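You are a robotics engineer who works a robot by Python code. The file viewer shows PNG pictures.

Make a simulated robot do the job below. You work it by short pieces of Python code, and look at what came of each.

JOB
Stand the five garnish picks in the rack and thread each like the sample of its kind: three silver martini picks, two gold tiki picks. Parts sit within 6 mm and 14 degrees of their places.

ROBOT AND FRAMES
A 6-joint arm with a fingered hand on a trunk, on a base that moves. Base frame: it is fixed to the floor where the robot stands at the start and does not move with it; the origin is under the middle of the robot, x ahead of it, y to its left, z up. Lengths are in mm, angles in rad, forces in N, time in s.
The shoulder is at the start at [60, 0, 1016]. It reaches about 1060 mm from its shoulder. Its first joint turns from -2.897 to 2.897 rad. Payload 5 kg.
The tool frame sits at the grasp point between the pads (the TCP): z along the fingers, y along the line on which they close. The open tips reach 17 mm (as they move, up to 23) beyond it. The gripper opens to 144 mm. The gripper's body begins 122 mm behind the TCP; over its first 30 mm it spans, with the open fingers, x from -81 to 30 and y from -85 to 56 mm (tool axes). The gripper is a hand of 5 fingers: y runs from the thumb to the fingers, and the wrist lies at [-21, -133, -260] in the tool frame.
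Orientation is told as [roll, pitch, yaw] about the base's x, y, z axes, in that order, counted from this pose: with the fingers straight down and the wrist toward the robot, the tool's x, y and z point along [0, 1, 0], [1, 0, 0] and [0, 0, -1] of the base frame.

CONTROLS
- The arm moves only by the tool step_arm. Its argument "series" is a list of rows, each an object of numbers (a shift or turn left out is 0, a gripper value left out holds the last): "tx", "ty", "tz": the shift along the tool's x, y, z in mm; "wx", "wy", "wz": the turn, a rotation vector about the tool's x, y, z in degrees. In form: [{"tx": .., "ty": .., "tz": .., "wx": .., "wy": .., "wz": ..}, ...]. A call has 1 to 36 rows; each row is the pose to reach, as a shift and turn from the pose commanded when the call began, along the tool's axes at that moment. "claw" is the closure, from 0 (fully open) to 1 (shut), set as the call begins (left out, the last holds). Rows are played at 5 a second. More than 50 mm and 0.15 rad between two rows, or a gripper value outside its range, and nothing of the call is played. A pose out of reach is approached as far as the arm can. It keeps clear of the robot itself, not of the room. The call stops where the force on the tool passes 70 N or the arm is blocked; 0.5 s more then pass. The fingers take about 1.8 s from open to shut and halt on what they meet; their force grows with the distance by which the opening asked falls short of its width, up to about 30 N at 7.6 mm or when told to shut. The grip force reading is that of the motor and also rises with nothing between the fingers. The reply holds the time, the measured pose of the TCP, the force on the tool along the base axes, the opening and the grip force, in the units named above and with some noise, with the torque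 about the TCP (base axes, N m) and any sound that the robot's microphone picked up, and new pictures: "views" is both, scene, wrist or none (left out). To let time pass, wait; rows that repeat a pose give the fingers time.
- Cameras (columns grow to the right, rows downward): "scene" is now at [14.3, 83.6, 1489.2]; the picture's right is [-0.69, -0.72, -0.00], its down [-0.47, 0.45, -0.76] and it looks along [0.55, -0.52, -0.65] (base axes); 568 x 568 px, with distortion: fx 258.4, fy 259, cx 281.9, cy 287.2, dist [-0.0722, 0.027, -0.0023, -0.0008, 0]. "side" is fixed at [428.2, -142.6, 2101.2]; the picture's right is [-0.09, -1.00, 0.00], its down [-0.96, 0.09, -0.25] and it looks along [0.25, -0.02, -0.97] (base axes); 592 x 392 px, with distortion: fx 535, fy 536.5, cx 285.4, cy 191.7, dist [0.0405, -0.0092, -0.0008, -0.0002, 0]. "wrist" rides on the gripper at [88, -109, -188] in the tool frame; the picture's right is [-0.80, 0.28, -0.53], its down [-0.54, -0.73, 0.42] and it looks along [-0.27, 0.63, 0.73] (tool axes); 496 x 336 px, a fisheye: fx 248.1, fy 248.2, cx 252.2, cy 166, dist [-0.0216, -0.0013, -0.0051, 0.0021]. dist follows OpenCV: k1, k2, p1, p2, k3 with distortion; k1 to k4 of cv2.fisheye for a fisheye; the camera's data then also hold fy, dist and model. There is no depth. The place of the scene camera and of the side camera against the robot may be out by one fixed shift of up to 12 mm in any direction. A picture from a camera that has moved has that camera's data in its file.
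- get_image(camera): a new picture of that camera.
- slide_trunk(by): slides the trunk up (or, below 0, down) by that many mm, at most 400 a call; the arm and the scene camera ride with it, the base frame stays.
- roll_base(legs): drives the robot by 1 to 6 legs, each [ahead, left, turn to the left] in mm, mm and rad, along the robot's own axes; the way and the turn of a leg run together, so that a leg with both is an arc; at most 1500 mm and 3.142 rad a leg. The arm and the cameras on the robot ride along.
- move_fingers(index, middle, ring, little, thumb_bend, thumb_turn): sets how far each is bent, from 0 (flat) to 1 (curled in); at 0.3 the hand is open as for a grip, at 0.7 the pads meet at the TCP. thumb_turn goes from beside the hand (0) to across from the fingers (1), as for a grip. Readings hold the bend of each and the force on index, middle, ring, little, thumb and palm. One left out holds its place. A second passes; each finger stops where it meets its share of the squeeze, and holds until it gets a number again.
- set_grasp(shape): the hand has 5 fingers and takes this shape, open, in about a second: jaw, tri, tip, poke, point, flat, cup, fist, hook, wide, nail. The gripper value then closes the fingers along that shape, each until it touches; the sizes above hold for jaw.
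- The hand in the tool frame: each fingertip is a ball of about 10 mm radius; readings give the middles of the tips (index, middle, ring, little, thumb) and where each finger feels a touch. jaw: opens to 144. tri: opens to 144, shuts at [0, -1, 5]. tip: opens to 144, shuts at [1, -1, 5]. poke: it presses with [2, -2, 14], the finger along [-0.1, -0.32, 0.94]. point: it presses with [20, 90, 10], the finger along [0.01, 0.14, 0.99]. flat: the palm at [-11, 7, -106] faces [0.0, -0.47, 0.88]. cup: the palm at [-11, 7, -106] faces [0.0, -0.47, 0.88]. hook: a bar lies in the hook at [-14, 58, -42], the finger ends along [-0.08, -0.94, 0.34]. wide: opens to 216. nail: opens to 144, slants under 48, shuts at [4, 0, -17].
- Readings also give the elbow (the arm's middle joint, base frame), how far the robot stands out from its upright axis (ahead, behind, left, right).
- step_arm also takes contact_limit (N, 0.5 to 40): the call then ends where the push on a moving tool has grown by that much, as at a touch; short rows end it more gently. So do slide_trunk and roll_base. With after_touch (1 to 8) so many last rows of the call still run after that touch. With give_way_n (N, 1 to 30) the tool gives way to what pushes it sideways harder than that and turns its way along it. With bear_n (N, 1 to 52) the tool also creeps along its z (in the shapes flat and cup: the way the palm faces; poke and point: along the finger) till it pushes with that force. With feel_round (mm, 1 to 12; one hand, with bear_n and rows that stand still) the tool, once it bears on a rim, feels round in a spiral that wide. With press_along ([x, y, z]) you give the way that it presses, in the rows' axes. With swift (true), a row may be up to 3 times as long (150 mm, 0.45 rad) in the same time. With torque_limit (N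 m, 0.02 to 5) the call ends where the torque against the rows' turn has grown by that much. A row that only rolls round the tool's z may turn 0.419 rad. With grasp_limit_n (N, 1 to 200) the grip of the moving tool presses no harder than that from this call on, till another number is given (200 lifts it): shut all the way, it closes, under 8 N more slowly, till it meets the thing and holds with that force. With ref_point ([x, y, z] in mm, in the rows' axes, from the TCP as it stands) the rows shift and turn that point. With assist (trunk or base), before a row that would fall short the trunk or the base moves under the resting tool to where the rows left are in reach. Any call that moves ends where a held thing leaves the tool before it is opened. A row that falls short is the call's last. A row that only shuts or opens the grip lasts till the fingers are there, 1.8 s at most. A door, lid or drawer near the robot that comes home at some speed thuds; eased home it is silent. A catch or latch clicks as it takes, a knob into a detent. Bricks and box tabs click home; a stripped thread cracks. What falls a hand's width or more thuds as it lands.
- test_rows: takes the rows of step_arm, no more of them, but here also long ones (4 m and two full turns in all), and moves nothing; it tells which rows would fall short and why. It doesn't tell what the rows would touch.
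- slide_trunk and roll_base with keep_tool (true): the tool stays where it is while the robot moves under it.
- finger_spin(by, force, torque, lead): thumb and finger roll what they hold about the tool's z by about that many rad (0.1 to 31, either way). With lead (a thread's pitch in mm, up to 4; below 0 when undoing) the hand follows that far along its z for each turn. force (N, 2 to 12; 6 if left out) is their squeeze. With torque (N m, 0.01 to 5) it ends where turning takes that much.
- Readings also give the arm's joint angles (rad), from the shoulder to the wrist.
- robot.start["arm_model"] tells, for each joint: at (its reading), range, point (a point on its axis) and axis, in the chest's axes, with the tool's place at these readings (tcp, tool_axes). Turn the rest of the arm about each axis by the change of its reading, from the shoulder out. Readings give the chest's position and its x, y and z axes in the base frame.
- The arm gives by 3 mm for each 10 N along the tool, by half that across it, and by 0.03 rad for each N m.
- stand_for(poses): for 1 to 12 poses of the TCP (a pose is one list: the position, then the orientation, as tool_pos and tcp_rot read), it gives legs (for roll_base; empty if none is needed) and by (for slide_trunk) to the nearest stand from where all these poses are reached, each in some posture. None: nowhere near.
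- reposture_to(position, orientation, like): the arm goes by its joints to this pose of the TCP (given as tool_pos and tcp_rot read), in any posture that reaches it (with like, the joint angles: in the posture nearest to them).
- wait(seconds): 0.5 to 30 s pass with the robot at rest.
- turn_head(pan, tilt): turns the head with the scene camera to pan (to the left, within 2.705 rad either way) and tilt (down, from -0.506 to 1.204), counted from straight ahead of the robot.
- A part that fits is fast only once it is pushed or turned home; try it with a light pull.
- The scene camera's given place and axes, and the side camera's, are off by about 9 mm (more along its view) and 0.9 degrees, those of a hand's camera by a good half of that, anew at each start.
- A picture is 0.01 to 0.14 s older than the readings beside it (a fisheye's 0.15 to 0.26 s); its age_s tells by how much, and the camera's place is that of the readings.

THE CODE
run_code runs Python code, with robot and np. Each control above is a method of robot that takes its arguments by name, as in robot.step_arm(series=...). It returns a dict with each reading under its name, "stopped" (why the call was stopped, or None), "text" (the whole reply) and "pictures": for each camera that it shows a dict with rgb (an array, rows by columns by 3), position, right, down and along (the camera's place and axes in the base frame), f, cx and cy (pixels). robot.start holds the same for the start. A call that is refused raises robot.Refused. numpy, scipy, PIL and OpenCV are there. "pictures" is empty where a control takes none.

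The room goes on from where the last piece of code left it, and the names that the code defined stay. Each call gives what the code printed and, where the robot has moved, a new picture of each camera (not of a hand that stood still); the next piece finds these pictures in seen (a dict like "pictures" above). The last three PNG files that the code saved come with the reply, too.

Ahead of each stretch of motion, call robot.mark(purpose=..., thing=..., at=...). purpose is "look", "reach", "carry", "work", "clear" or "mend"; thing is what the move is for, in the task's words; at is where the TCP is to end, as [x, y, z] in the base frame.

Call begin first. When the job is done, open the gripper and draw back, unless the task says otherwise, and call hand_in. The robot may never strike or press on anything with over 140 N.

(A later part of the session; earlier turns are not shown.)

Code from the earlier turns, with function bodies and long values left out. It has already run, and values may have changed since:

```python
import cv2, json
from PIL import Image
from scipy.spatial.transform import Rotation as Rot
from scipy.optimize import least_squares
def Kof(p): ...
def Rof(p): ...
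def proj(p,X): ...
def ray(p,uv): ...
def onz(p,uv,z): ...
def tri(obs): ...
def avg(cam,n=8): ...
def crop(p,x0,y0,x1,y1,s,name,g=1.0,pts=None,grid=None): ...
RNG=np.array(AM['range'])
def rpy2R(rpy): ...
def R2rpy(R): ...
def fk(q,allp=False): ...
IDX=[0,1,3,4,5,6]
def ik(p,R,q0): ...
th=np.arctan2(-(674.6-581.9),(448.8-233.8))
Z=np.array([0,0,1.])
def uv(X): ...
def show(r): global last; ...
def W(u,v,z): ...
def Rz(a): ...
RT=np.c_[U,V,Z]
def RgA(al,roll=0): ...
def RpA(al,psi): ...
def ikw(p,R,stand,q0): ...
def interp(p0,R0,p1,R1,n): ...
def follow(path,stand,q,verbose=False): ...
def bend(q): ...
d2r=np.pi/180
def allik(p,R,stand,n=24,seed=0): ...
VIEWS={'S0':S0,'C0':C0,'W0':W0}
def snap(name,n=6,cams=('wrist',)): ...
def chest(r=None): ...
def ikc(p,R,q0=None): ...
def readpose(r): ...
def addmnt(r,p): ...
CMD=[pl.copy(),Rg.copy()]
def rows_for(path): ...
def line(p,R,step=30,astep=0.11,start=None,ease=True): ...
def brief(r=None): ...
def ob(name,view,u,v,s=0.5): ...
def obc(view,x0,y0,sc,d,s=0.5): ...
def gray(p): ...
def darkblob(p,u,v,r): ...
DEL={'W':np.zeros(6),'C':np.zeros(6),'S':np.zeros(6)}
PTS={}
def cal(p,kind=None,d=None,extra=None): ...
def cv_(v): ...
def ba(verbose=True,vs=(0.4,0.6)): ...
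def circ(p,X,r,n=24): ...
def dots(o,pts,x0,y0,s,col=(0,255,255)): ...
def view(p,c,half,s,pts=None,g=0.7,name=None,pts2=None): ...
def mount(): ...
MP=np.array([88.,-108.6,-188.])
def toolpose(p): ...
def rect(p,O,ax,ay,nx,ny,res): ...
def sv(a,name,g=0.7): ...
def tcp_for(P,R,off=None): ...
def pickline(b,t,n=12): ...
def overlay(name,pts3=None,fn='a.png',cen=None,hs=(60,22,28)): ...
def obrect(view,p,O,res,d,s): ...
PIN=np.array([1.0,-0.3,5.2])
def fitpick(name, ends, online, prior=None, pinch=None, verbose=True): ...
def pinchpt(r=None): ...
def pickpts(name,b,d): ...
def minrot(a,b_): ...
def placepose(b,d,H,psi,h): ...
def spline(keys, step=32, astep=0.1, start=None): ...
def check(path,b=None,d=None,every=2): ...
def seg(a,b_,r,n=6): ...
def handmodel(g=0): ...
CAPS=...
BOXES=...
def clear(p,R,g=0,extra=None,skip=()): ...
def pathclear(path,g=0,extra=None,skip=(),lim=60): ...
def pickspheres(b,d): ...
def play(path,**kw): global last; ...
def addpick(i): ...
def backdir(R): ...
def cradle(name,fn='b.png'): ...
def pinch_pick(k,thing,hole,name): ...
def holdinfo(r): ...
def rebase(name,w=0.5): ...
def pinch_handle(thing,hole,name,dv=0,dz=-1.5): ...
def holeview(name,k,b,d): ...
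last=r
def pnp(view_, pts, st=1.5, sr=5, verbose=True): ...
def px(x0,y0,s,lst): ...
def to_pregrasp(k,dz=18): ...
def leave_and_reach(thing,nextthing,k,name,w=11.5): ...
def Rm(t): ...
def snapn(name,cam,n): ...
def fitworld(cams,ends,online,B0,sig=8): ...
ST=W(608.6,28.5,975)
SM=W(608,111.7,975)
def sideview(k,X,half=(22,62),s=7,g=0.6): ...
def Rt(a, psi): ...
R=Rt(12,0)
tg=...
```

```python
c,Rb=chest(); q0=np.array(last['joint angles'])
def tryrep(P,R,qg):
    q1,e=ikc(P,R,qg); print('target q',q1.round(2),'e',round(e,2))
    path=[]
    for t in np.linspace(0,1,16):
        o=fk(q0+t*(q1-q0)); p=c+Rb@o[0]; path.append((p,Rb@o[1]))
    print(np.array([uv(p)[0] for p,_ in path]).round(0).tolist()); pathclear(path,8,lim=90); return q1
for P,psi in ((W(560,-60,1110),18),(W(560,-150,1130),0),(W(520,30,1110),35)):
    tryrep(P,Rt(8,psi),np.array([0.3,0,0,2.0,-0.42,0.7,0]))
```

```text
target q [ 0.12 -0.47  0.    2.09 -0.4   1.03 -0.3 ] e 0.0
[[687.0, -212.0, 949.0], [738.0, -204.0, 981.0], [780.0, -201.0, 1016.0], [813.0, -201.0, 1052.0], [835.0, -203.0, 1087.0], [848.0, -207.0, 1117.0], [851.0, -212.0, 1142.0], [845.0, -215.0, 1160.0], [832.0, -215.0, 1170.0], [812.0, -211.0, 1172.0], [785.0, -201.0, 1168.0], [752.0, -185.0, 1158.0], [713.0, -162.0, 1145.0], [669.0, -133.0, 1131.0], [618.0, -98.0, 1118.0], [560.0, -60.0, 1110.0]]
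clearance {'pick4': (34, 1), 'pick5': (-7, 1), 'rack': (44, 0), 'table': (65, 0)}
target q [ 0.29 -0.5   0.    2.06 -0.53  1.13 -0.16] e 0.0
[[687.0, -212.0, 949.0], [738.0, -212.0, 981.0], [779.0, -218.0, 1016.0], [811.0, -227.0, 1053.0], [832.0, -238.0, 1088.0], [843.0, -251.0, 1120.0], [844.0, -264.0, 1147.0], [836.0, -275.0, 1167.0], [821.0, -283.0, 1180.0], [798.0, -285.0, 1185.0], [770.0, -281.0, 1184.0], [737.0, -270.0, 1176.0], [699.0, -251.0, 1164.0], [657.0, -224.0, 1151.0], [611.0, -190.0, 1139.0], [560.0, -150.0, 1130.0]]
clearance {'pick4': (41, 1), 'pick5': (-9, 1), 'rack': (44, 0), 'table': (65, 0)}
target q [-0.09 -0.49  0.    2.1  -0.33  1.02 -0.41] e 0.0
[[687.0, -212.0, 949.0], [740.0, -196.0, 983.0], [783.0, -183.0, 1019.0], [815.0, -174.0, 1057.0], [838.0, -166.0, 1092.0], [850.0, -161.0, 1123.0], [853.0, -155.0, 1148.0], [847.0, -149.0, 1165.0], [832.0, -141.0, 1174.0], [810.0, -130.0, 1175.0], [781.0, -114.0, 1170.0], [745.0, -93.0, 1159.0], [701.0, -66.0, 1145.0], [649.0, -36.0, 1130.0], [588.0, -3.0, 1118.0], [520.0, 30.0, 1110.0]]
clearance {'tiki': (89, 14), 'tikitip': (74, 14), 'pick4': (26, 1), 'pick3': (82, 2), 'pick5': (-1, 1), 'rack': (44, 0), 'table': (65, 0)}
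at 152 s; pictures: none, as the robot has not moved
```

```python
R_=CMD[1].copy()
Rl=R_@Rot.from_rotvec([0,0.35,0]).as_matrix()
pl=W(590,-235,1085)
path=spline([(CMD[0]+backdir(R_)*30+[0,0,40],R_),(pl,Rl)],step=36)
print((Rl.T@Z).round(2),(R_.T@Z).round(2)); check(path); pathclear(path,8)
q=np.array(last['joint angles'])
for p,R in path: q,e=ikc(p,R,q)
q0=q; print(q0.round(2))
qrep=tryrep(W(545,-50,1095),Rt(8,18),np.array([0.3,0,0,2.0,-0.42,0.7,0]))
```

```text
[-0.52  0.11 -0.85] [-0.78  0.11 -0.62]
rows 7 ik worst 0.0 margin [1.82 1.54 0.63 1.3  0.67 1.86]
clearance {'pick5': (42, 0), 'rack': (50, 0)}
[ 0.99  0.07  0.    1.75 -1.56 -2.2   1.14]
target q [ 0.07 -0.51  0.    2.15 -0.44  1.01 -0.22] e 0.0
[[590.0, -235.0, 1085.0], [646.0, -192.0, 1120.0], [694.0, -160.0, 1161.0], [734.0, -137.0, 1203.0], [765.0, -125.0, 1242.0], [787.0, -122.0, 1275.0], [801.0, -125.0, 1298.0], [806.0, -132.0, 1310.0], [804.0, -140.0, 1309.0], [795.0, -147.0, 1295.0], [776.0, -148.0, 1271.0], [750.0, -143.0, 1238.0], [713.0, -130.0, 1200.0], [667.0, -109.0, 1161.0], [611.0, -82.0, 1124.0], [545.0, -50.0, 1095.0]]
clearance {'tikitip': (88, 15)}
at 152 s; pictures: none, as the robot has not moved
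```

```python
qa=np.array(last['joint angles']); qm=qa+0.2*(qrep-qa); Rl=Rb@fk(qm)[1]
pl=W(690,-225,1080)
path=spline([(CMD[0]+backdir(R_)*12+[0,0,50],interp(CMD[0],R_,pl,Rl,4)[0][1]),(pl,Rl)],step=36)
check(path); pathclear(path,8)
q=qa
for p,R in path: q,e=ikc(p,R,q)
q0=q; print(q0.round(2))
Prep,Rrep=W(545,-50,1095),Rt(8,18)
qrep=tryrep(Prep,Rrep,np.array([0.3,0,0,2.0,-0.42,0.7,0]))
```

```text
rows 8 ik worst 0.0 margin [1.86 1.35 0.37 1.36 1.11 2.6 ]
clearance {'pick5': (39, 0), 'rack': (50, 0)}
[ 0.98 -0.11  0.    2.19 -1.33 -1.42  0.36]
target q [ 0.07 -0.51  0.    2.15 -0.44  1.01 -0.22] e 0.0
[[690.0, -225.0, 1080.0], [719.0, -226.0, 1106.0], [742.0, -228.0, 1130.0], [758.0, -230.0, 1151.0], [768.0, -232.0, 1168.0], [773.0, -233.0, 1180.0], [772.0, -232.0, 1187.0], [766.0, -228.0, 1189.0], [756.0, -221.0, 1185.0], [741.0, -209.0, 1176.0], [722.0, -193.0, 1164.0], [697.0, -172.0, 1149.0], [668.0, -147.0, 1133.0], [633.0, -117.0, 1118.0], [592.0, -84.0, 1105.0], [545.0, -50.0, 1095.0]]
clearance {'tikitip': (88, 15)}
at 152 s; pictures: none, as the robot has not moved
```

```python
robot.mark(purpose='reach',thing='first green olive',at=[float(x) for x in Prep])
r=play(path,claw=1-32/144); brief(r)
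r=robot.reposture_to(position=[float(x) for x in Prep],orientation=[float(x) for x in R2rpy(Rrep)],like=[float(x) for x in qrep]); last=r
CMD[0],CMD[1]=Prep.copy(),Rrep.copy(); brief(r); print(r['joint angles'])
r=robot.turn_head(pan=-0.08,tilt=0.78); print(r['text'][:300]); last=r
```

```text
t 153.9 uvz [ 689.6 -224.4 1081.7] cmd [ 690. -225. 1080.] F [0.3, 0.0, -0.6] w 28.5 gf 0.0 ff [0.0, 0.1, 0.0, 0.0, 0.0, 0.0] idx [0.5, 26.2, 5.0] thb [-0.4, -26.7, 5.7] stop None
t 159.3 uvz [ 544.   -49.8 1094.7] cmd [ 545.  -50. 1095.] F [0.0, 0.4, 0.3] w 28.8 gf 0.0 ff [0.1, 0.1, 0.0, 0.0, 0.2, 0.1] idx [0.5, 26.2, 5.0] thb [-0.4, -26.7, 5.7] stop None
[0.068, -0.504, 0.0, 2.14, -0.436, 1.012, -0.227]
t: 160.8
tool_pos: [479.8, -261.1, 1094.7]
tcp_rot: [-0.141, 0.004, -0.094]
wrist_force: [-0.5, -0.4, 0.1]
ft_torque: [0.0, 0.01, -0.03]
grip_width: 28.8
grip_force: 0.0
shape: tip
bend: [0.61, 0.93, 0.95, 0.96, 0.62, 1.0]
finger forces: [0.1, 0.1, 0.1, 0.0, 0.1, 0.1]
fingertips: [[0.5, 26.2, 5.0],
at 161 s; pictures: scene, wrist, side
```

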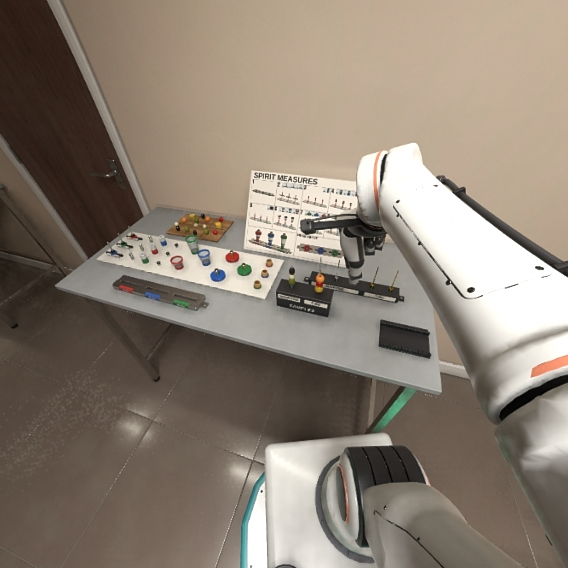

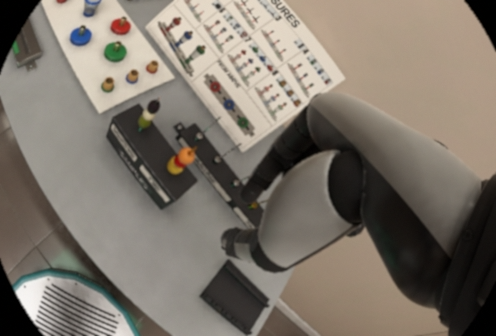

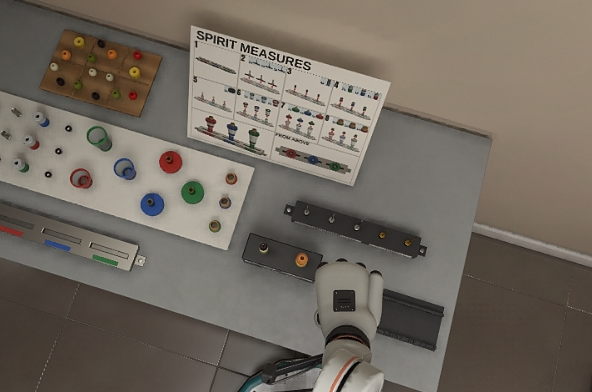

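```python
snap('53',6,('wrist','scene'))
bx,by,hd=last['robot x, y, heading']; tgt=W(185,330,0)[:2]; dth=th-hd
dloc=Rz(-hd)[:2,:2]@(tgt-[bx,by]); A=np.array([[np.sin(dth),-(1-np.cos(dth))],[1-np.cos(dth),np.sin(dth)]])/dth
al_=np.linalg.solve(A,dloc); print(dloc,al_,dth)
robot.mark(purpose='reach',thing='first green olive',at=[float(x) for x in W(649,286,1095)])
r=robot.roll_base(legs=[[float(al_[0]),float(al_[1]),float(dth)]]); last=r
CMD[0],CMD[1]=readpose(r); brief(r); print(r['robot x, y, heading'],uv(np.r_[r['robot x, y, heading'][:2],0]))
snap('54',6,('wrist',)); snapn('54','scene',6); snapn('54','side',4)
```

```text
[286.13 446.41] [190.82 498.7 ] -0.4090789848611641
t 163.9 uvz [ 654.5  282.6 1094.5] cmd [ 654.5  282.6 1094.5] F [0.0, -0.9, 1.1] w 28.8 gf 0.0 ff [0.0, 0.1, 0.0, 0.0, 0.0, 0.0] idx [0.5, 26.2, 5.0] thb [-0.4, -26.7, 5.7] stop None
[305.1, 227.7, -0.416] [[190.01 329.89   0.  ]]
at 164 s; pictures: scene, wrist, side
```

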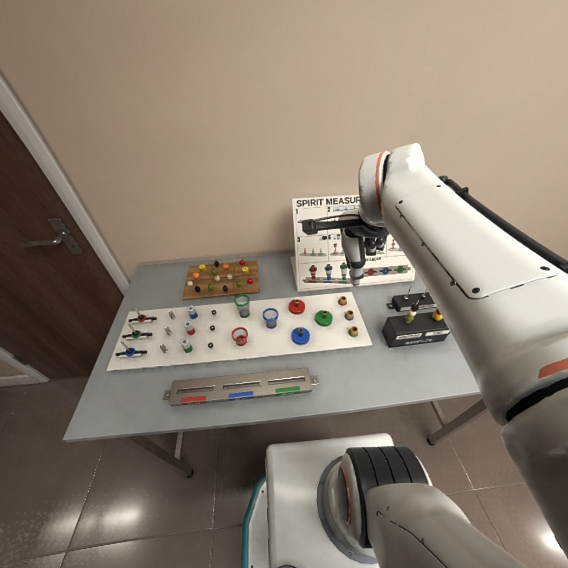

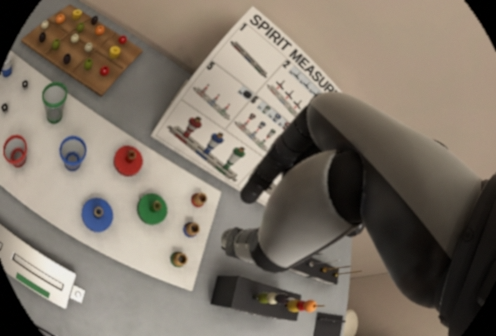

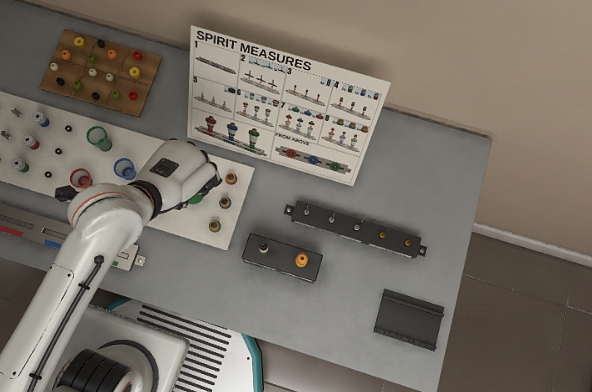

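```python
from scipy.spatial import ConvexHull
from scipy.ndimage import map_coordinates
SH={'G':(9.75,12.5,14.5),'K':(8.4,10.5,13.0),'W':(10.25,8.8,10.25),'R':(10.25,8.8,10.25),'O':(12.5,10.5,12.5),'Y':(13.0,9.2,None)}
def surf(kind,X,A=Z,sc=1.0):
    R_,h,c_=SH[kind]; zs=np.linspace(-h,h,15)
    rs=R_*np.sqrt(1-(zs/c_)**2) if c_ else R_-1.0*(np.abs(zs)/h)**6
    e1=np.cross(A,[1,0.3,0.1]); e1/=np.linalg.norm(e1); e2=np.cross(A,e1); a=np.linspace(0,2*np.pi,48,endpoint=False)
    ring=np.cos(a)[:,None]*e1+np.sin(a)[:,None]*e2
    return (X+sc*(rs[:,None,None]*ring[None]+zs[:,None,None]*A)).reshape(-1,3)
def outline(p,kind,X,A=Z,n=48):
    P=proj(p,surf(kind,X,A)); hp=P[ConvexHull(P).vertices]; hp=np.vstack([hp,hp[:1]])
    L=np.r_[0,np.cumsum(np.linalg.norm(np.diff(hp,axis=0),axis=1))]; t=np.arange(n)/n*L[-1]
    Q=np.c_[np.interp(t,L,hp[:,0]),np.interp(t,L,hp[:,1])]; T=np.roll(Q,-1,0)-np.roll(Q,1,0); N=np.c_[T[:,1],-T[:,0]]; N/=np.linalg.norm(N,axis=1)[:,None]
    if ((Q-Q.mean(0))*N).sum()<0: N=-N
    return Q,N
def samp(p,P):
    im=np.asarray(p['rgb'],np.float32)
    return np.stack([map_coordinates(im[...,c_],[P[...,1].ravel(),P[...,0].ravel()],order=1,mode='nearest') for c_ in range(3)],-1).reshape(P.shape[:-1]+(3,))
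def feat(C):
    # colour feature: chroma counts more than brightness (shading)
    Y=C.mean(-1,keepdims=True); return np.concatenate([0.45*Y,1.0*(C-Y)],-1)
def fitblob(p,kind,X,A=Z,mask=None,search=4,w=None):
    Q,N=outline(p,kind,X,A); rad=np.linalg.norm(Q-Q.mean(0),axis=1).mean(); w=w or (2.0 if p['model']=='fisheye' else 1.5)
    best=(-1,np.zeros(2))
    for dx in np.arange(-search,search+.1,0.5):
        for dy in np.arange(-search,search+.1,0.5):
            q_=Q+[dx,dy]; ok=np.ones(len(Q),bool) if mask is None else mask(q_)
            if ok.sum()<10: continue
            e=np.linalg.norm(feat(samp(p,q_-N*w*0.7))-feat(samp(p,q_+N*w*0.7)),axis=1); sc=np.sqrt(e[ok]).mean()
            if sc>best[0]: best=(sc,np.array([dx,dy]))
    sft=best[1].copy(); ts=np.linspace(-w,w,17); gr=0.
    for it in range(4):
        q_=Q+sft+gr*N; F=feat(samp(p,q_[:,None]+ts[None,:,None]*N[:,None])); dF=F[:,0]-F[:,-1]; con=np.linalg.norm(dF,axis=1)
        fr=np.clip(np.einsum('nkc,nc->nk',F-F[:,-1:],dF)/(con[:,None]**2+1e-6),-0.1,1.1); e=(np.trapezoid(fr,ts,axis=1)-w)*1.25
        wt=np.minimum(con,25)/25*(1 if mask is None else mask(q_))
        M=np.c_[N,np.ones(len(N))]; x=np.zeros(3)
        for k in range(4):
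            ww=wt/np.sqrt(1+((e-M@x)/0.35)**2); x=np.linalg.solve((M*ww[:,None]).T@(M*ww[:,None])+np.diag([0.05,0.05,0.5]),(M*ww[:,None]).T@(e*ww)-[0,0,0.5*gr])
        sft+=x[:2]; gr+=x[2]
    rms=np.sqrt((((e-M@x)*wt)**2).sum()/(wt**2).sum())
    return dict(uv=proj(p,X)[0]+sft,gr=gr,rms=rms,n=wt.sum(),Q=Q+sft+gr*N,ok=wt>0.05,rad=rad)
GN=['G1','G2','G3','W1','W2','W3','K1','K2','K3','Y1','Y2','R1','R2','O1','O2']
ZB=874.5
GP={n:np.r_[PTS[n][:2],ZB+SH[n[0]][1]] for n in GN}
GO={}
def fitboard(vn,names,p=None,search=3,mask=None):
    p=p or cal(VIEWS[vn]); out={}
    for n in names:
        c_=proj(p,GP[n])[0]
        if 8<c_[0]<p['rgb'].shape[1]-8 and 8<c_[1]<p['rgb'].shape[0]-8: out[n]=fitblob(p,n[0],GP[n],search=search,mask=mask)
    return out
def showfit(p,out,cen,half,s_,g=0.7,pts=None): return view(p,cen,half,s_,pts=pts,g=g,pts2=np.vstack([o['Q'][o['ok']][::2] for o in out.values()]))
ims=[]
for vn in ('S52','W54','C54'):
    p=cal(VIEWS[vn]); out=fitboard(vn,GN,search=3); GO[vn]=out
    print(vn,{n:((o['uv']-proj(p,GP[n])[0]).round(1).tolist(),round(o['gr'],1),round(o['rms'],2)) for n,o in out.items()})
    cen=proj(p,np.mean(list(GP.values()),0))[0]; h=60 if vn[0]!='C' else 40
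    ims.append(showfit(p,out,cen,h,300/h,pts=proj(p,np.array(list(GP.values()))))[:599,:599])
Image.fromarray(np.hstack(ims)).save('a.png')
```

```text
S52 {'G1': ([0.1, 0.6], np.float64(-0.5), np.float64(0.13)), 'G2': ([0.2, 0.1], np.float64(-0.4), np.float64(0.1)), 'G3': ([0.3, 0.2], np.float64(-0.5), np.float64(0.13)), 'W1': ([-0.3, -0.4], np.float64(-0.6), np.float64(0.26)), 'W2': ([-0.2, -0.1], np.float64(-0.6), np.float64(0.22)), 'W3': ([-0.2, -0.3], np.float64(-0.8), np.float64(0.36)), 'K1': ([0.0, -0.1], np.float64(0.1), np.float64(0.12)), 'K2': ([0.1, 0.1], np.float64(0.1), np.float64(0.04)), 'K3': ([-0.4, -0.2], np.float64(0.1), np.float64(0.05)), 'Y1': ([0.4, -0.0], np.float64(-0.7), np.float64(0.2)), 'Y2': ([0.3, 0.3], np.float64(-0.7), np.float64(0.13)), 'R1': ([-0.1, -0.4], np.float64(-0.2), np.float64(0.05)), 'R2': ([-0.4, -0.3], np.float64(-0.2), np.float64(0.03)), 'O1': ([-0.5, -0.1], np.float64(-0.7), np.float64(0.14)), 'O2': ([0.0, 0.2], np.float64(-0.7), np.float64(0.07))}
W54 {'G1': ([-0.5, 0.8], np.float64(-0.1), np.float64(0.24)), 'G2': ([-0.2, -0.0], np.float64(-0.4), np.float64(0.09)), 'G3': ([-0.3, -0.1], np.float64(-0.5), np.float64(0.04)), 'W1': ([0.2, -0.7], np.float64(-0.9), np.float64(0.08)), 'W2': ([0.0, -0.8], np.float64(-0.7), np.float64(0.11)), 'W3': ([0.1, -1.2], np.float64(-0.7), np.float64(0.11)), 'K1': ([-0.0, -0.2], np.float64(0.0), np.float64(0.12)), 'K2': ([-0.2, 0.1], np.float64(-0.1), np.float64(0.06)), 'K3': ([-0.5, -0.5], np.float64(-0.1), np.float64(0.03)), 'Y1': ([0.2, -0.5], np.float64(-1.0), np.float64(0.22)), 'Y2': ([0.1, -0.2], np.float64(-0.9), np.float64(0.15)), 'R1': ([0.2, -0.6], np.float64(-0.5), np.float64(0.05)), 'R2': ([-0.1, -0.9], np.float64(-0.4), np.float64(0.05)), 'O1': ([-0.3, -0.9], np.float64(-0.6), np.float64(0.15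)), 'O2': ([0.1, -1.0], np.float64(-0.6), np.float64(0.06))}
C54 {'G1': ([-1.1, 1.3], np.float64(-0.0), np.float64(0.25)), 'G2': ([-1.5, 0.8], np.float64(-0.1), np.float64(0.06)), 'G3': ([-1.3, 0.8], np.float64(-0.2), np.float64(0.09)), 'W1': ([-1.4, -0.1], np.float64(-0.7), np.float64(0.21)), 'W2': ([-1.5, -0.1], np.float64(-0.5), np.float64(0.18)), 'W3': ([-1.8, -0.4], np.float64(-0.8), np.float64(0.13)), 'K1': ([-1.3, 0.3], np.float64(0.0), np.float64(0.06)), 'K2': ([-1.4, 0.7], np.float64(-0.0), np.float64(0.06)), 'K3': ([-1.8, 0.5], np.float64(-0.0), np.float64(0.03)), 'Y1': ([-0.8, 0.2], np.float64(-0.7), np.float64(0.1)), 'Y2': ([-0.8, 0.1], np.float64(-0.7), np.float64(0.13)), 'R1': ([-1.3, 0.1], np.float64(-0.3), np.float64(0.05)), 'R2': ([-1.5, 0.2], np.float64(-0.3), np.float64(0.04)), 'O1': ([-1.4, 0.2], np.float64(-0.7), np.float64(0.06)), 'O2': ([-1.2, -0.2], np.float64(-0.7), np.float64(0.04))}
at 164 s; pictures: a.png
```

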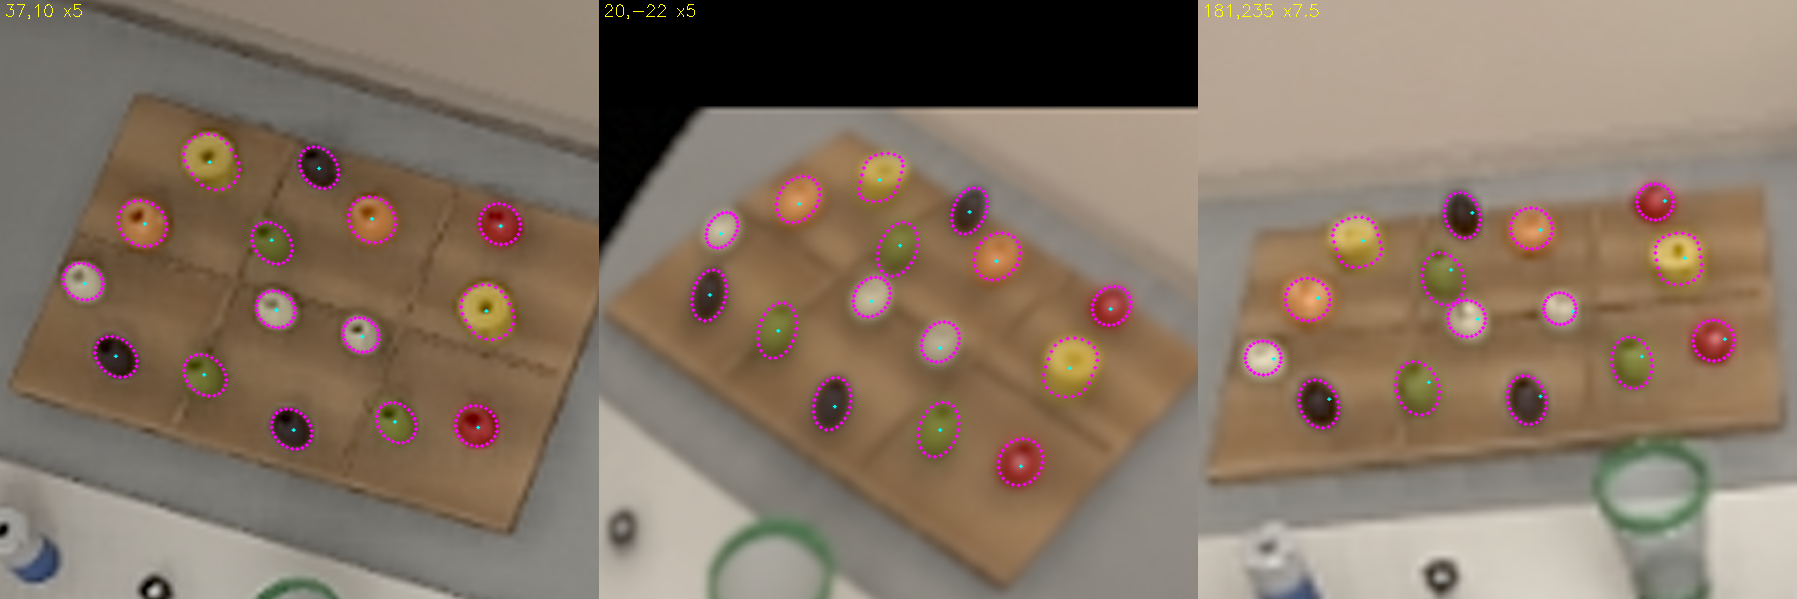

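```python
VX={}
def boardba(verbose=True):
    vs=[v for v in GO if len(GO[v])>=3]; global ZB
    def f(x):
        P={n:np.r_[x[2*i:2*i+2],x[30]+SH[n[0]][1]] for i,n in enumerate(GN)}; res=[]
        for j,v in enumerate(vs):
            ex=x[31+6*j:37+6*j]; p=cal(VIEWS[v],extra=ex); ns=[n for n in GO[v] if GO[v][n].get('use',True)]
            res.append(((proj(p,np.array([P[n] for n in ns]))-np.array([GO[v][n]['uv'] for n in ns]))/0.25).ravel())
            res.append(ex/({'W':np.r_[[1.5]*3,[5]*3],'C':np.r_[[6]*3,[6]*3],'S':np.r_[[3]*3,[1.5]*3]}[v[0]]))
        return np.concatenate(res)
    x0=np.r_[np.concatenate([GP[n][:2] for n in GN]),ZB,np.zeros(6*len(vs))]
    s_=least_squares(f,x0,loss='soft_l1',f_scale=1.5); x=s_.x; ZB=x[30]
    for i,n in enumerate(GN): GP[n]=np.r_[x[2*i:2*i+2],ZB+SH[n[0]][1]]
    for j,v in enumerate(vs): VX[v]=x[31+6*j:37+6*j]
    if verbose: print('rms',np.sqrt(np.mean(s_.fun**2)).round(2),'ZB',round(ZB,1),'sd',np.sqrt(np.diag(np.linalg.inv(s_.jac.T@s_.jac)))[30].round(1),{v:VX[v].round(1).tolist() for v in vs})
boardba(); print({n:uv(GP[n])[0].round(1).tolist() for n in GN})
def gclear(n,psi,left,a=8,slack=9):
    R=Rt(a,psi); S,rr=handmodel(SH[n[0]][0]+slack/2); X=GP[n]+[0,0,max(0,12.5-SH[n[0]][1])]-R@PIN+S@R.T; m=99
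    for o in left:
        if o==n: continue
        D=X-GP[o]; dz=np.maximum(0,np.abs(D[:,2])-max(0,SH[o[0]][1]-SH[o[0]][0]+ (8 if o[0]=='Y' else 0))); m=min(m,(np.sqrt(D[:,0]**2+D[:,1]**2+dz**2)-rr-SH[o[0]][0]).min())
    return m
ps=np.arange(-20,81,10); print('psi   ',ps)
for n in GN: print(n,np.array([gclear(n,p_,GN) for p_ in ps]).round(0))
```

```text
rms 0.66 ZB 873.8 sd 4.1 {'S52': [-0.6, 0.5, -0.6, -0.1, -0.0, 0.1], 'W54': [-0.2, -0.1, 0.1, -2.3, -1.6, -0.8], 'C54': [4.7, -1.8, 1.1, -1.8, -1.2, -0.3]}
{'G1': [929.9, 672.4, 886.3], 'G2': [855.1, 675.9, 886.3], 'G3': [861.5, 579.7, 886.3], 'W1': [884.1, 752.7, 882.6], 'W2': [900.9, 659.5, 882.6], 'W3': [902.1, 615.3, 882.6], 'K1': [977.2, 668.1, 884.3], 'K2': [850.9, 720.8, 884.3], 'K3': [843.2, 626.4, 884.3], 'Y1': [963.9, 719.9, 883.0], 'Y2': [932.2, 560.9, 883.0], 'R1': [978.7, 572.9, 882.6], 'R2': [874.5, 543.5, 882.6], 'O1': [921.7, 737.6, 884.3], 'O2': [960.8, 633.1, 884.3]}
psi    [-20 -10   0  10  20  30  40  50  60  70  80]
G1 [ -3.  -5. -10. -13. -15. -14. -11.  -7.  -3.   1.   5.]
G2 [-2.  0.  5.  9. 14. 16. 12.  9.  6.  1. -4.]
G3 [10. 11. 15.  9.  4.  1.  0.  2.  6.  1. -3.]
W1 [-10.  -7.  -3.   1.   3.   0.  -1.  -1.   0.   4.   8.]
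W2 [ -2.  -2.  -7. -12. -15. -13.  -9.  -5.  -1.  -1.  -3.]
W3 [11.  8.  4.  2.  2.  4.  2.  2.  4. -0. -4.]
K1 [  1.  -1.  -2.  -1.   1.  -3.  -6.  -9. -10. -10.  -8.]
K2 [21. 17. 12.  7.  2. -2. -3. -2.  2.  2. -0.]
K3 [ 5.  5.  8. 12. 11. 11.  8.  2. -3. -5. -4.]
Y1 [-7. -5. -2.  2.  7. 11.  7.  5.  4.  6.  8.]
Y2 [ 8.  2. -2. -4. -3.  1.  6. 10. 14. 14. 17.]
R1 [ 4.  0. -2. -4. -5. -4. -0.  4.  9. 14.  9.]
R2 [ 8.  6.  1. -1. -1.  3.  8. 14. 10.  4. -2.]
O1 [-11.  -7.  -4.   0.   5.  10.  15.  19.  23.  19.  15.]
O2 [  5.  11.  12.  10.   9.   4.  -2.  -7. -10.  -9.  -5.]
at 164 s; pictures: none, as the robot has not moved
```

```python
import itertools,functools
ps=np.arange(-10,66,5)
PC={n:{o:np.array([gclear(n,p_,[o]) for p_ in ps]) for o in GN if o!=n} for n in GN}
def azof(P): Y=uv(P)[0]; return np.degrees(np.arctan2(Y[1]-330,Y[0]-250))
def bestpsi(n,left):
    c_=np.min([PC[n][o] for o in left if o!=n]+[np.full(len(ps),14.)],0); sc=c_-0.05*np.abs(ps-(azof(GP[n])-10)); i=int(np.argmax(sc)); return c_[i],ps[i]
res=[]
for seqk in set(itertools.permutations('MMMTT')):
    kinds=''.join('GWK' if k=='M' else 'YRO' for k in seqk)
    @functools.lru_cache(None)
    def go(left):
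        if not left: return (99,0,())
        k=kinds[15-len(left)]; best=None
        for n in left:
            if n[0]!=k: continue
            c_,p_=bestpsi(n,left); m,s_,o=go(tuple(x for x in left if x!=n)); cand=(min(m,c_),s_+c_,((n,int(p_),round(c_)),)+o)
            if best is None or cand[:2]>best[:2]: best=cand
        return best
    res.append((go(tuple(GN)),''.join(seqk)))
for (m,s_,o),k in sorted(res,key=lambda x:(-x[0][0],-x[0][1])): print(k,round(m,1),round(s_),o)
```

```text
TTMMM 1.1 196 (('Y2', 60, 14), ('R1', 10, 14), ('O1', 40, 14), ('Y1', 20, 14), ('R2', 10, 14), ('O2', -5, 14), ('G3', 0, 14), ('W3', 15, 14), ('K1', 50, 14), ('G2', 25, 14), ('W2', 65, 1), ('K2', -5, 14), ('G1', 15, 14), ('W1', 25, 14), ('K3', 15, 14))
TMMMT 1.1 196 (('Y2', 60, 14), ('R1', 10, 14), ('O2', -5, 14), ('G3', 0, 14), ('W3', 15, 14), ('K1', 50, 14), ('G2', 25, 14), ('W2', 65, 1), ('K2', -5, 14), ('G1', 10, 14), ('W1', 40, 14), ('K3', 15, 14), ('Y1', 35, 14), ('R2', 10, 14), ('O1', 20, 14))
TMTMM 1.1 194 (('Y1', 30, 11), ('R2', 50, 14), ('O2', -5, 14), ('G3', 0, 14), ('W3', 15, 14), ('K1', 50, 14), ('Y2', 60, 14), ('R1', 10, 14), ('O1', 40, 14), ('G2', 25, 14), ('W2', 65, 1), ('K2', -5, 14), ('G1', 15, 14), ('W1', 25, 14), ('K3', 15, 14))
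TMMTM 1.1 194 (('Y1', 30, 11), ('R2', 50, 14), ('O2', -5, 14), ('G3', 0, 14), ('W3', 15, 14), ('K1', 50, 14), ('G2', 25, 14), ('W2', 65, 1), ('K2', -5, 14), ('Y2', 60, 14), ('R1', 10, 14), ('O1', 40, 14), ('G1', 15, 14), ('W1', 25, 14), ('K3', 15, 14))
MMTTM 1.1 192 (('G3', 0, 14), ('W3', 40, 9), ('K2', -5, 14), ('G2', 25, 14), ('W2', 65, 1), ('K3', 15, 14), ('Y2', 60, 14), ('R1', 10, 14), ('O1', 40, 14), ('Y1', 20, 14), ('R2', 10, 14), ('O2', 5, 14), ('G1', 35, 14), ('W1', 25, 14), ('K1', 15, 14))
MTTMM 1.1 192 (('G3', 0, 14), ('W3', 40, 9), ('K2', -5, 14), ('Y2', 60, 14), ('R1', 10, 14), ('O1', 40, 14), ('Y1', 20, 14), ('R2', 10, 14), ('O2', 5, 14), ('G2', 25, 14), ('W2', 65, 1), ('K1', 50, 14), ('G1', 15, 14), ('W1', 25, 14), ('K3', 15, 14))
MTMTM 1.1 192 (('G3', 0, 14), ('W3', 40, 9), ('K2', -5, 14), ('Y2', 60, 14), ('R1', 10, 14), ('O1', 40, 14), ('G2', 25, 14), ('W2', 65, 1), ('K3', 15, 14), ('Y1', 20, 14), ('R2', 10, 14), ('O2', 5, 14), ('G1', 35, 14), ('W1', 25, 14), ('K1', 15, 14))
MTMMT 1.1 192 (('G3', 0, 14), ('W3', 40, 9), ('K2', -5, 14), ('Y2', 60, 14), ('R1', 10, 14), ('O2', 5, 14), ('G2', 25, 14), ('W2', 65, 1), ('K1', 50, 14), ('G1', 10, 14), ('W1', 40, 14), ('K3', 15, 14), ('Y1', 35, 14), ('R2', 10, 14), ('O1', 20, 14))
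MMTMT 1.1 189 (('G3', 0, 14), ('W3', 40, 9), ('K2', -5, 14), ('G2', 25, 14), ('W2', 65, 1), ('K3', 15, 14), ('Y1', 30, 11), ('R2', 50, 14), ('O2', 5, 14), ('G1', 35, 14), ('W1', 40, 14), ('K1', 15, 14), ('Y2', 60, 14), ('R1', 10, 14), ('O1', 20, 14))
MMMTT 1.1 184 (('G3', 0, 14), ('W3', 40, 9), ('K2', -5, 14), ('G2', 25, 14), ('W2', 65, 1), ('K3', 15, 14), ('G1', 20, 7), ('W1', 40, 14), ('K1', -10, 14), ('Y1', 35, 14), ('R2', 50, 14), ('O2', 15, 14), ('Y2', 60, 14), ('R1', 10, 14), ('O1', 20, 14))
at 164 s; pictures: none, as the robot has not moved
```

```python
ps=np.arange(-45,101,5)
PC={n:{o:np.array([gclear(n,p_,[o]) for p_ in ps]) for o in GN if o!=n} for n in GN}
def bestpsi(n,left):
    c_=np.min([PC[n][o] for o in left if o!=n]+[np.full(len(ps),14.)],0); sc=c_-0.08*np.abs(ps-(azof(GP[n])-10)); i=int(np.argmax(sc)); return c_[i],ps[i],sc[i]
res=[]
for seqk in ('TTMMM','MMMTT'):
    kinds=''.join('GWK' if k=='M' else 'YRO' for k in seqk)
    @functools.lru_cache(None)
    def go(left):
        if not left: return (99,0,())
        k=kinds[15-len(left)]; best=None
        for n in left:
            if n[0]!=k: continue
            c_,p_,sc=bestpsi(n,left); m,s_,o=go(tuple(x for x in left if x!=n)); cand=(min(m,c_,9),s_+sc,((n,int(p_),round(c_)),)+o)
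            if best is None or cand[:2]>best[:2]: best=cand
        return best
    res.append((go(tuple(GN)),''.join(seqk)))
for (m,s_,o),k in res: print(k,round(m,1),round(s_),o)
for n,p_ in (('W2',90),('W2',-40),('G1',85),('G1',-40),('Y2',60)):
    q_,e=ikc(GP[n],Rt(8,p_),np.array([-0.4,0.6,0,1.3,-0.4,0.7,0])); print(n,p_,q_.round(2),round(e,2))
```

```text
TTMMM 9 191 (('Y2', -30, 14), ('R1', 10, 14), ('O1', 40, 14), ('Y1', 20, 14), ('R2', 10, 14), ('O2', -5, 14), ('G3', 0, 14), ('W3', 15, 14), ('K2', -5, 14), ('G2', 20, 14), ('W2', -45, 13), ('K3', 15, 14), ('G1', 35, 14), ('W1', 25, 14), ('K1', 15, 14))
MMMTT 7.7 179 (('G2', 20, 14), ('W3', -30, 14), ('K1', -40, 8), ('G3', 10, 14), ('W2', 95, 14), ('K2', -5, 14), ('G1', 10, 14), ('W1', 40, 14), ('K3', 15, 14), ('Y2', -30, 14), ('R2', 10, 14), ('O1', 35, 14), ('Y1', 20, 14), ('R1', 10, 14), ('O2', 15, 14))
W2 90 [-0.3   0.74  0.    1.18  0.38  1.17 -1.97] 0.0
W2 -40 [-0.66  0.87  0.    0.96 -1.15  1.6   1.  ] 0.0
G1 85 [-0.32  0.81  0.    1.06  0.35  1.16 -1.83] 0.0
G1 -40 [-0.65  1.02  0.    0.69 -1.19  1.71  0.87] 0.0
Y2 60 [-0.21  0.59  0.    1.43  0.44  0.79 -1.52] 0.0
at 164 s; pictures: none, as the robot has not moved
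```

```python
A0=8
def wmask(vn):
    p=cal(VIEWS[vn]); tp,tR=toolpose(VIEWS[vn]); ft=np.array(VIEWS[vn]['read']['fingertips']); g=(ft[0][1]-ft[4][1])/2-10.5
    S,rr=handmodel(g); S=S[:-2]; rr=rr[:-2].copy(); keep=np.linalg.norm(S-MP,axis=1)>rr+40; S,rr=S[keep],rr[keep]
    C=proj(p,tp+S@tR.T); rad=p['f']*rr/np.linalg.norm(S-MP,axis=1)*1.02+1.5
    return lambda Q:(np.linalg.norm(Q[:,None]-C[None],axis=2)>rad).all(1)
LEFT=list(GN)
def setobst():
    for n in GN: CAPS.pop(n,None)
    for n in LEFT: CAPS[n]=(GP[n]-[0,0,1],GP[n]+[0,0,max(1,SH[n[0]][1]-SH[n[0]][0]+(6 if n[0]=='Y' else 0))],SH[n[0]][0])
setobst()
GH={'Y':13.0,'G':13.0,'K':12.5,'O':12.5,'W':12.3,'R':12.3}
def grasp_pose(n,psi,up=0):
    R=Rt(A0,psi); P=GP[n].copy(); P[2]=ZB+GH[n[0]]+up; return P-R@PIN,R
def openfor(n): return 1-(2*SH[n[0]][0]+9)/144
def look_board(name,n,show=True):
    vn='W'+name; p=cal(VIEWS[vn]); mk=wmask(vn); out=fitboard(vn,LEFT,p,search=4,mask=mk)
    out={k:o for k,o in out.items() if o['n']>18 and o['rms']<0.45}
    q,tp,tR=pnp(vn,[(GP[k],o['uv'][0],o['uv'][1],0.35) for k,o in out.items()],verbose=False)
    out=fitboard(vn,LEFT,q,search=1,mask=mk); out={k:o for k,o in out.items() if o['n']>18 and o['rms']<0.45}
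    GO[vn]=out
    q,tp,tR=pnp(vn,[(GP[k],o['uv'][0],o['uv'][1],0.35) for k,o in out.items()],verbose=False)
    res={k:(o['uv']-proj(q,GP[k])[0]).round(1).tolist() for k,o in out.items()}
    X=onz(q,out[n]['uv'],GP[n][2]); X=np.ravel(X)
    t0,_=toolpose(VIEWS[vn]); rp,_=readpose(last)
    print('n',len(out),'res rms',np.sqrt(np.mean(np.square(list(res.values())))).round(2),'target',res[n],'gr',round(out[n]['gr'],2),'| tcp-cmd: pnp',uv(tp-CMD[0])[0].round(1),'cam',uv(t0-CMD[0])[0].round(1),'enc',uv(rp-CMD[0])[0].round(1))
    if show:
        ft=np.array(last['fingertips']); c_=np.vstack([circ(q,tp+tR@ft[0],9.3),circ(q,tp+tR@ft[4],11)])
        a=showfit(q,out,proj(q,np.mean([GP[k] for k in out],0))[0],120,2.5); b_=showfit(q,{n:out[n]},(out[n]['uv']+proj(q,tp)[0])/2,43,7,pts=c_)
        Image.fromarray(np.hstack([a[:600],b_[:600]])).save('a.png')
    return q,tp,tR,X
n='Y2'; psi=-30
ph,Rh=grasp_pose(n,psi,40)
path=spline([(W(850,500,1010),interp(CMD[0],CMD[1],ph,Rh,4)[2][1]),(ph,Rh)],step=38)
check(path); pathclear(path,17)
robot.mark(purpose='reach',thing='first pineapple piece',at=[float(x) for x in grasp_pose(n,psi)[0]])
r=play(path,claw=openfor(n)); brief(r)
snap('55',6); q,tp,tR,X=look_board('55',n)
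```

```text
rows 14 ik worst 0.0 margin [2.36 0.98 0.44 1.81 1.54 2.15]
clearance {'G3': (38, 13), 'W3': (38, 13), 'Y2': (25, 13), 'R1': (35, 13), 'R2': (40, 13), 'table': (49, 13)}
t 168.0 uvz [932.8 559.3 933.7] cmd [932.3 560.5 932. ] F [-0.3, -0.5, 0.0] w 33.2 gf 0.0 ff [0.0, 0.0, 0.1, 0.0, 0.1, 0.0] idx [0.3, 27.7, 5.5] thb [-0.1, -28.3, 4.7] stop None
n 14 res rms 0.88 target [-0.1, 0.4] gr -0.9 | tcp-cmd: pnp [ 1.9 -3.4  2.2] cam [ 1.4 -0.3  0.7] enc [ 0.4 -1.2  1.7]
at 168 s; pictures: scene, wrist, side, a.png
```

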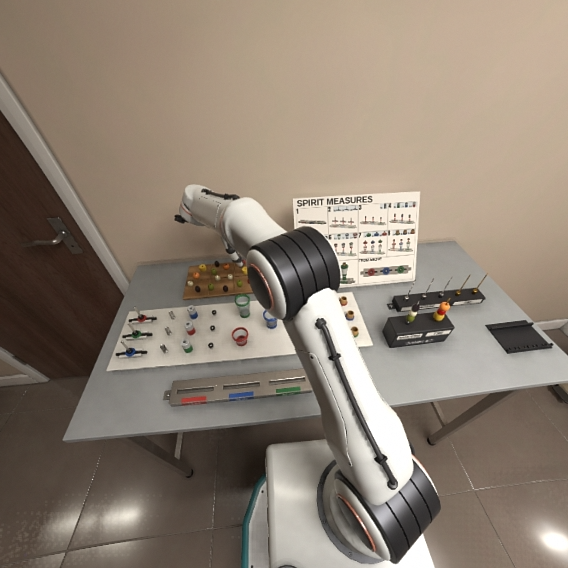

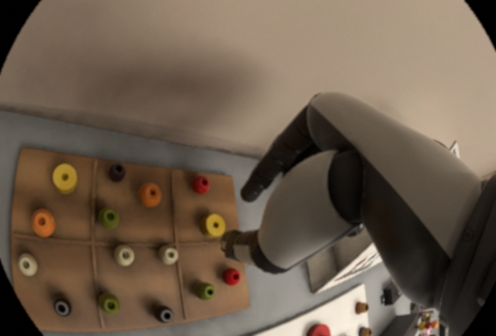

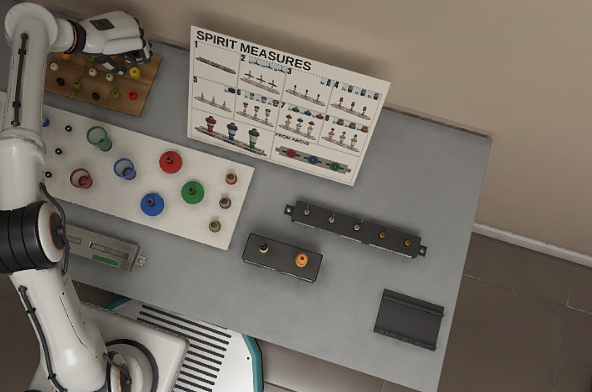

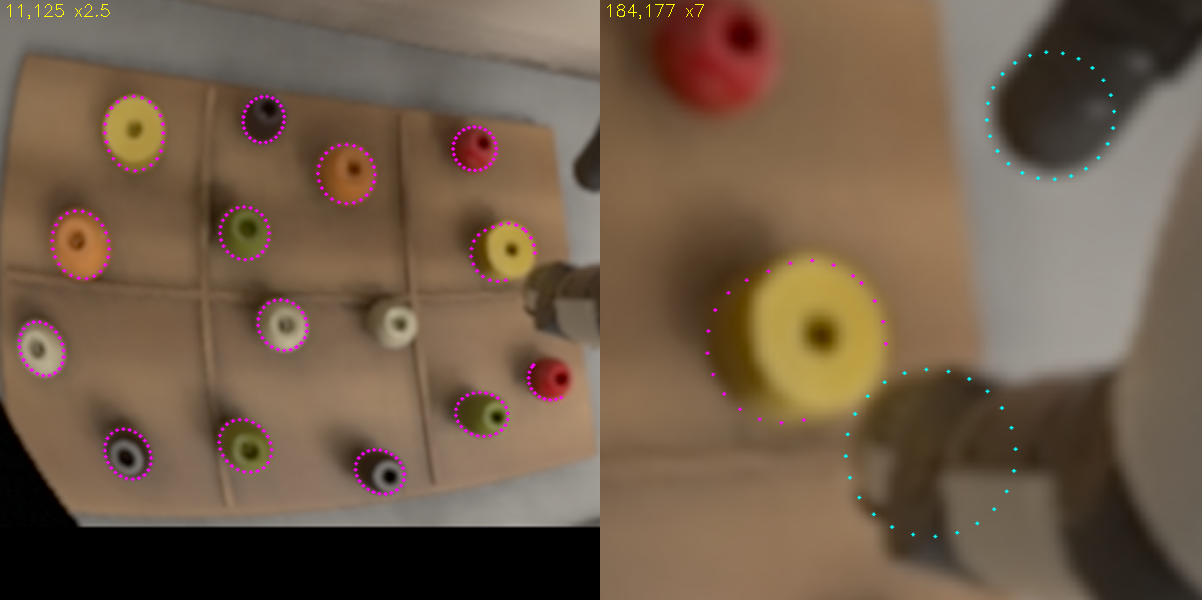

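```python
def fithole(p,kind,X,A=Z,search=3,rh=2.8):
    # centre of the dark top hole; X is the body's centre
    T=X+A*SH[kind][1]; e1=np.cross(A,[1,0.3,0.1]); e1/=np.linalg.norm(e1); e2=np.cross(A,e1); c0=proj(p,T)[0]
    J=np.c_[proj(p,T+e1)[0]-c0,proj(p,T+e2)[0]-c0]; sc=np.sqrt(abs(np.linalg.det(J))); a=np.linspace(0,2*np.pi,16,endpoint=False); E=np.c_[np.cos(a),np.sin(a)]@J.T
    G=lambda P:samp(p,P).mean(-1)
    ro=max(4.6,rh+1.3/sc); best=(-1e9,None)
    for dx in np.arange(-search,search+.1,0.5):
        for dy in np.arange(-search,search+.1,0.5):
            c_=c0+[dx,dy]; ring=G(c_+E*ro); v=np.percentile(ring,25)-G(c_+E*0.9).mean()
            if v>best[0]: best=(v,c_)
    c_=best[1].copy(); gx=np.arange(-ro,ro+.01,0.3); GX=np.array([(x,y) for x in gx for y in gx if x*x+y*y<=ro*ro]); 
    for it in range(6):
        ring=np.log(G(c_+E*ro)+4); co=np.linalg.lstsq(np.c_[np.ones(16),np.cos(a)*ro,np.sin(a)*ro],ring,rcond=None)[0]
        P=c_+GX@J.T; dk=1-(G(P)+4)/np.exp(co[0]+GX@co[1:]); w=np.clip(dk-0.3*dk.max(),0,None)
        if w.sum()<=0: break
        c_=(P*w[:,None]).sum(0)/w.sum()
    return dict(uv=c_,con=float(dk.max()),sc=sc,area=float((dk>0.5*dk.max()).sum()*0.09))
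def topof(n): return GP[n]+[0,0,SH[n[0]][1]]
HO={}
def holes(vn,names,p=None,search=3,mask=None):
    p=p or cal(VIEWS[vn]); out={}
    for n in names:
        c_=proj(p,topof(n))[0]
        if not(7<c_[0]<p['rgb'].shape[1]-7 and 7<c_[1]<p['rgb'].shape[0]-7): continue
        if mask is not None and not mask(c_+3*np.array([[1,0],[-1,0],[0,1],[0,-1]])).all(): continue
        o=fithole(p,n[0],GP[n],search=search)
        if o['con']>0.12: out[n]=o
    return out
HO['W55']=holes('W55',GN,q,3,wmask('W55')); HO['S52']=holes('S52',GN,None,1)
for v in HO: 
    p=q if v=='W55' else cal(VIEWS[v]); print(v,{k:((o['uv']-proj(p,topof(k))[0]).round(1).tolist(),round(o['con'],2),round(2*np.sqrt(o['area']/np.pi),1)) for k,o in HO[v].items()})
a=view(q,(128,240),115,5,pts=np.array([o['uv'] for o in HO['W55'].values()]),g=0.6)
s=cal(VIEWS['S52']); c=view(s,(98,72),50,11.5,pts=np.array([o['uv'] for o in HO['S52'].values()]),g=0.6)
Image.fromarray(np.hstack([a[:1149],c[:1149]])).save('a.png')
```

```text
W55 {'G1': ([-1.3, -2.6], 0.65, np.float64(6.1)), 'G2': ([-1.2, -0.5], 0.76, np.float64(5.8)), 'G3': ([-0.8, -0.7], 0.87, np.float64(5.3)), 'W1': ([0.8, 1.6], 0.64, np.float64(5.6)), 'W2': ([0.6, 1.6], 0.62, np.float64(5.6)), 'W3': ([0.9, 1.1], 0.7, np.float64(5.0)), 'K1': ([0.4, -0.9], 0.81, np.float64(6.1)), 'K2': ([-0.7, 0.2], 0.93, np.float64(6.0)), 'K3': ([0.4, -0.0], 0.94, np.float64(5.7)), 'Y1': ([0.8, 1.7], 0.58, np.float64(5.7)), 'Y2': ([-0.9, 0.6], 0.73, np.float64(5.4)), 'R1': ([0.7, 0.2], 0.69, np.float64(5.8)), 'O1': ([1.3, 1.6], 0.61, np.float64(5.7)), 'O2': ([0.5, 1.7], 0.64, np.float64(5.2))}
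S52 {'G1': ([0.4, -0.4], 0.55, np.float64(5.4)), 'G2': ([0.3, 0.0], 0.57, np.float64(5.3)), 'G3': ([0.6, -0.0], 0.62, np.float64(5.6)), 'W1': ([0.7, 0.6], 0.42, np.float64(4.5)), 'W2': ([0.8, 0.8], 0.4, np.float64(4.3)), 'W3': ([0.7, 0.8], 0.68, np.float64(3.9)), 'K1': ([0.2, -0.8], 0.83, np.float64(6.4)), 'K2': ([-0.0, -0.7], 0.8, np.float64(7.7)), 'K3': ([0.6, -0.9], 0.82, np.float64(7.7)), 'Y1': ([0.8, 0.7], 0.6, np.float64(6.3)), 'Y2': ([0.8, 0.7], 0.63, np.float64(6.0)), 'R1': ([0.2, -0.0], 0.44, np.float64(6.3)), 'R2': ([0.4, 0.1], 0.51, np.float64(6.8)), 'O1': ([0.9, 0.7], 0.65, np.float64(5.9)), 'O2': ([0.7, 0.9], 0.49, np.float64(5.9))}
at 168 s; pictures: none, as the robot has not moved
```

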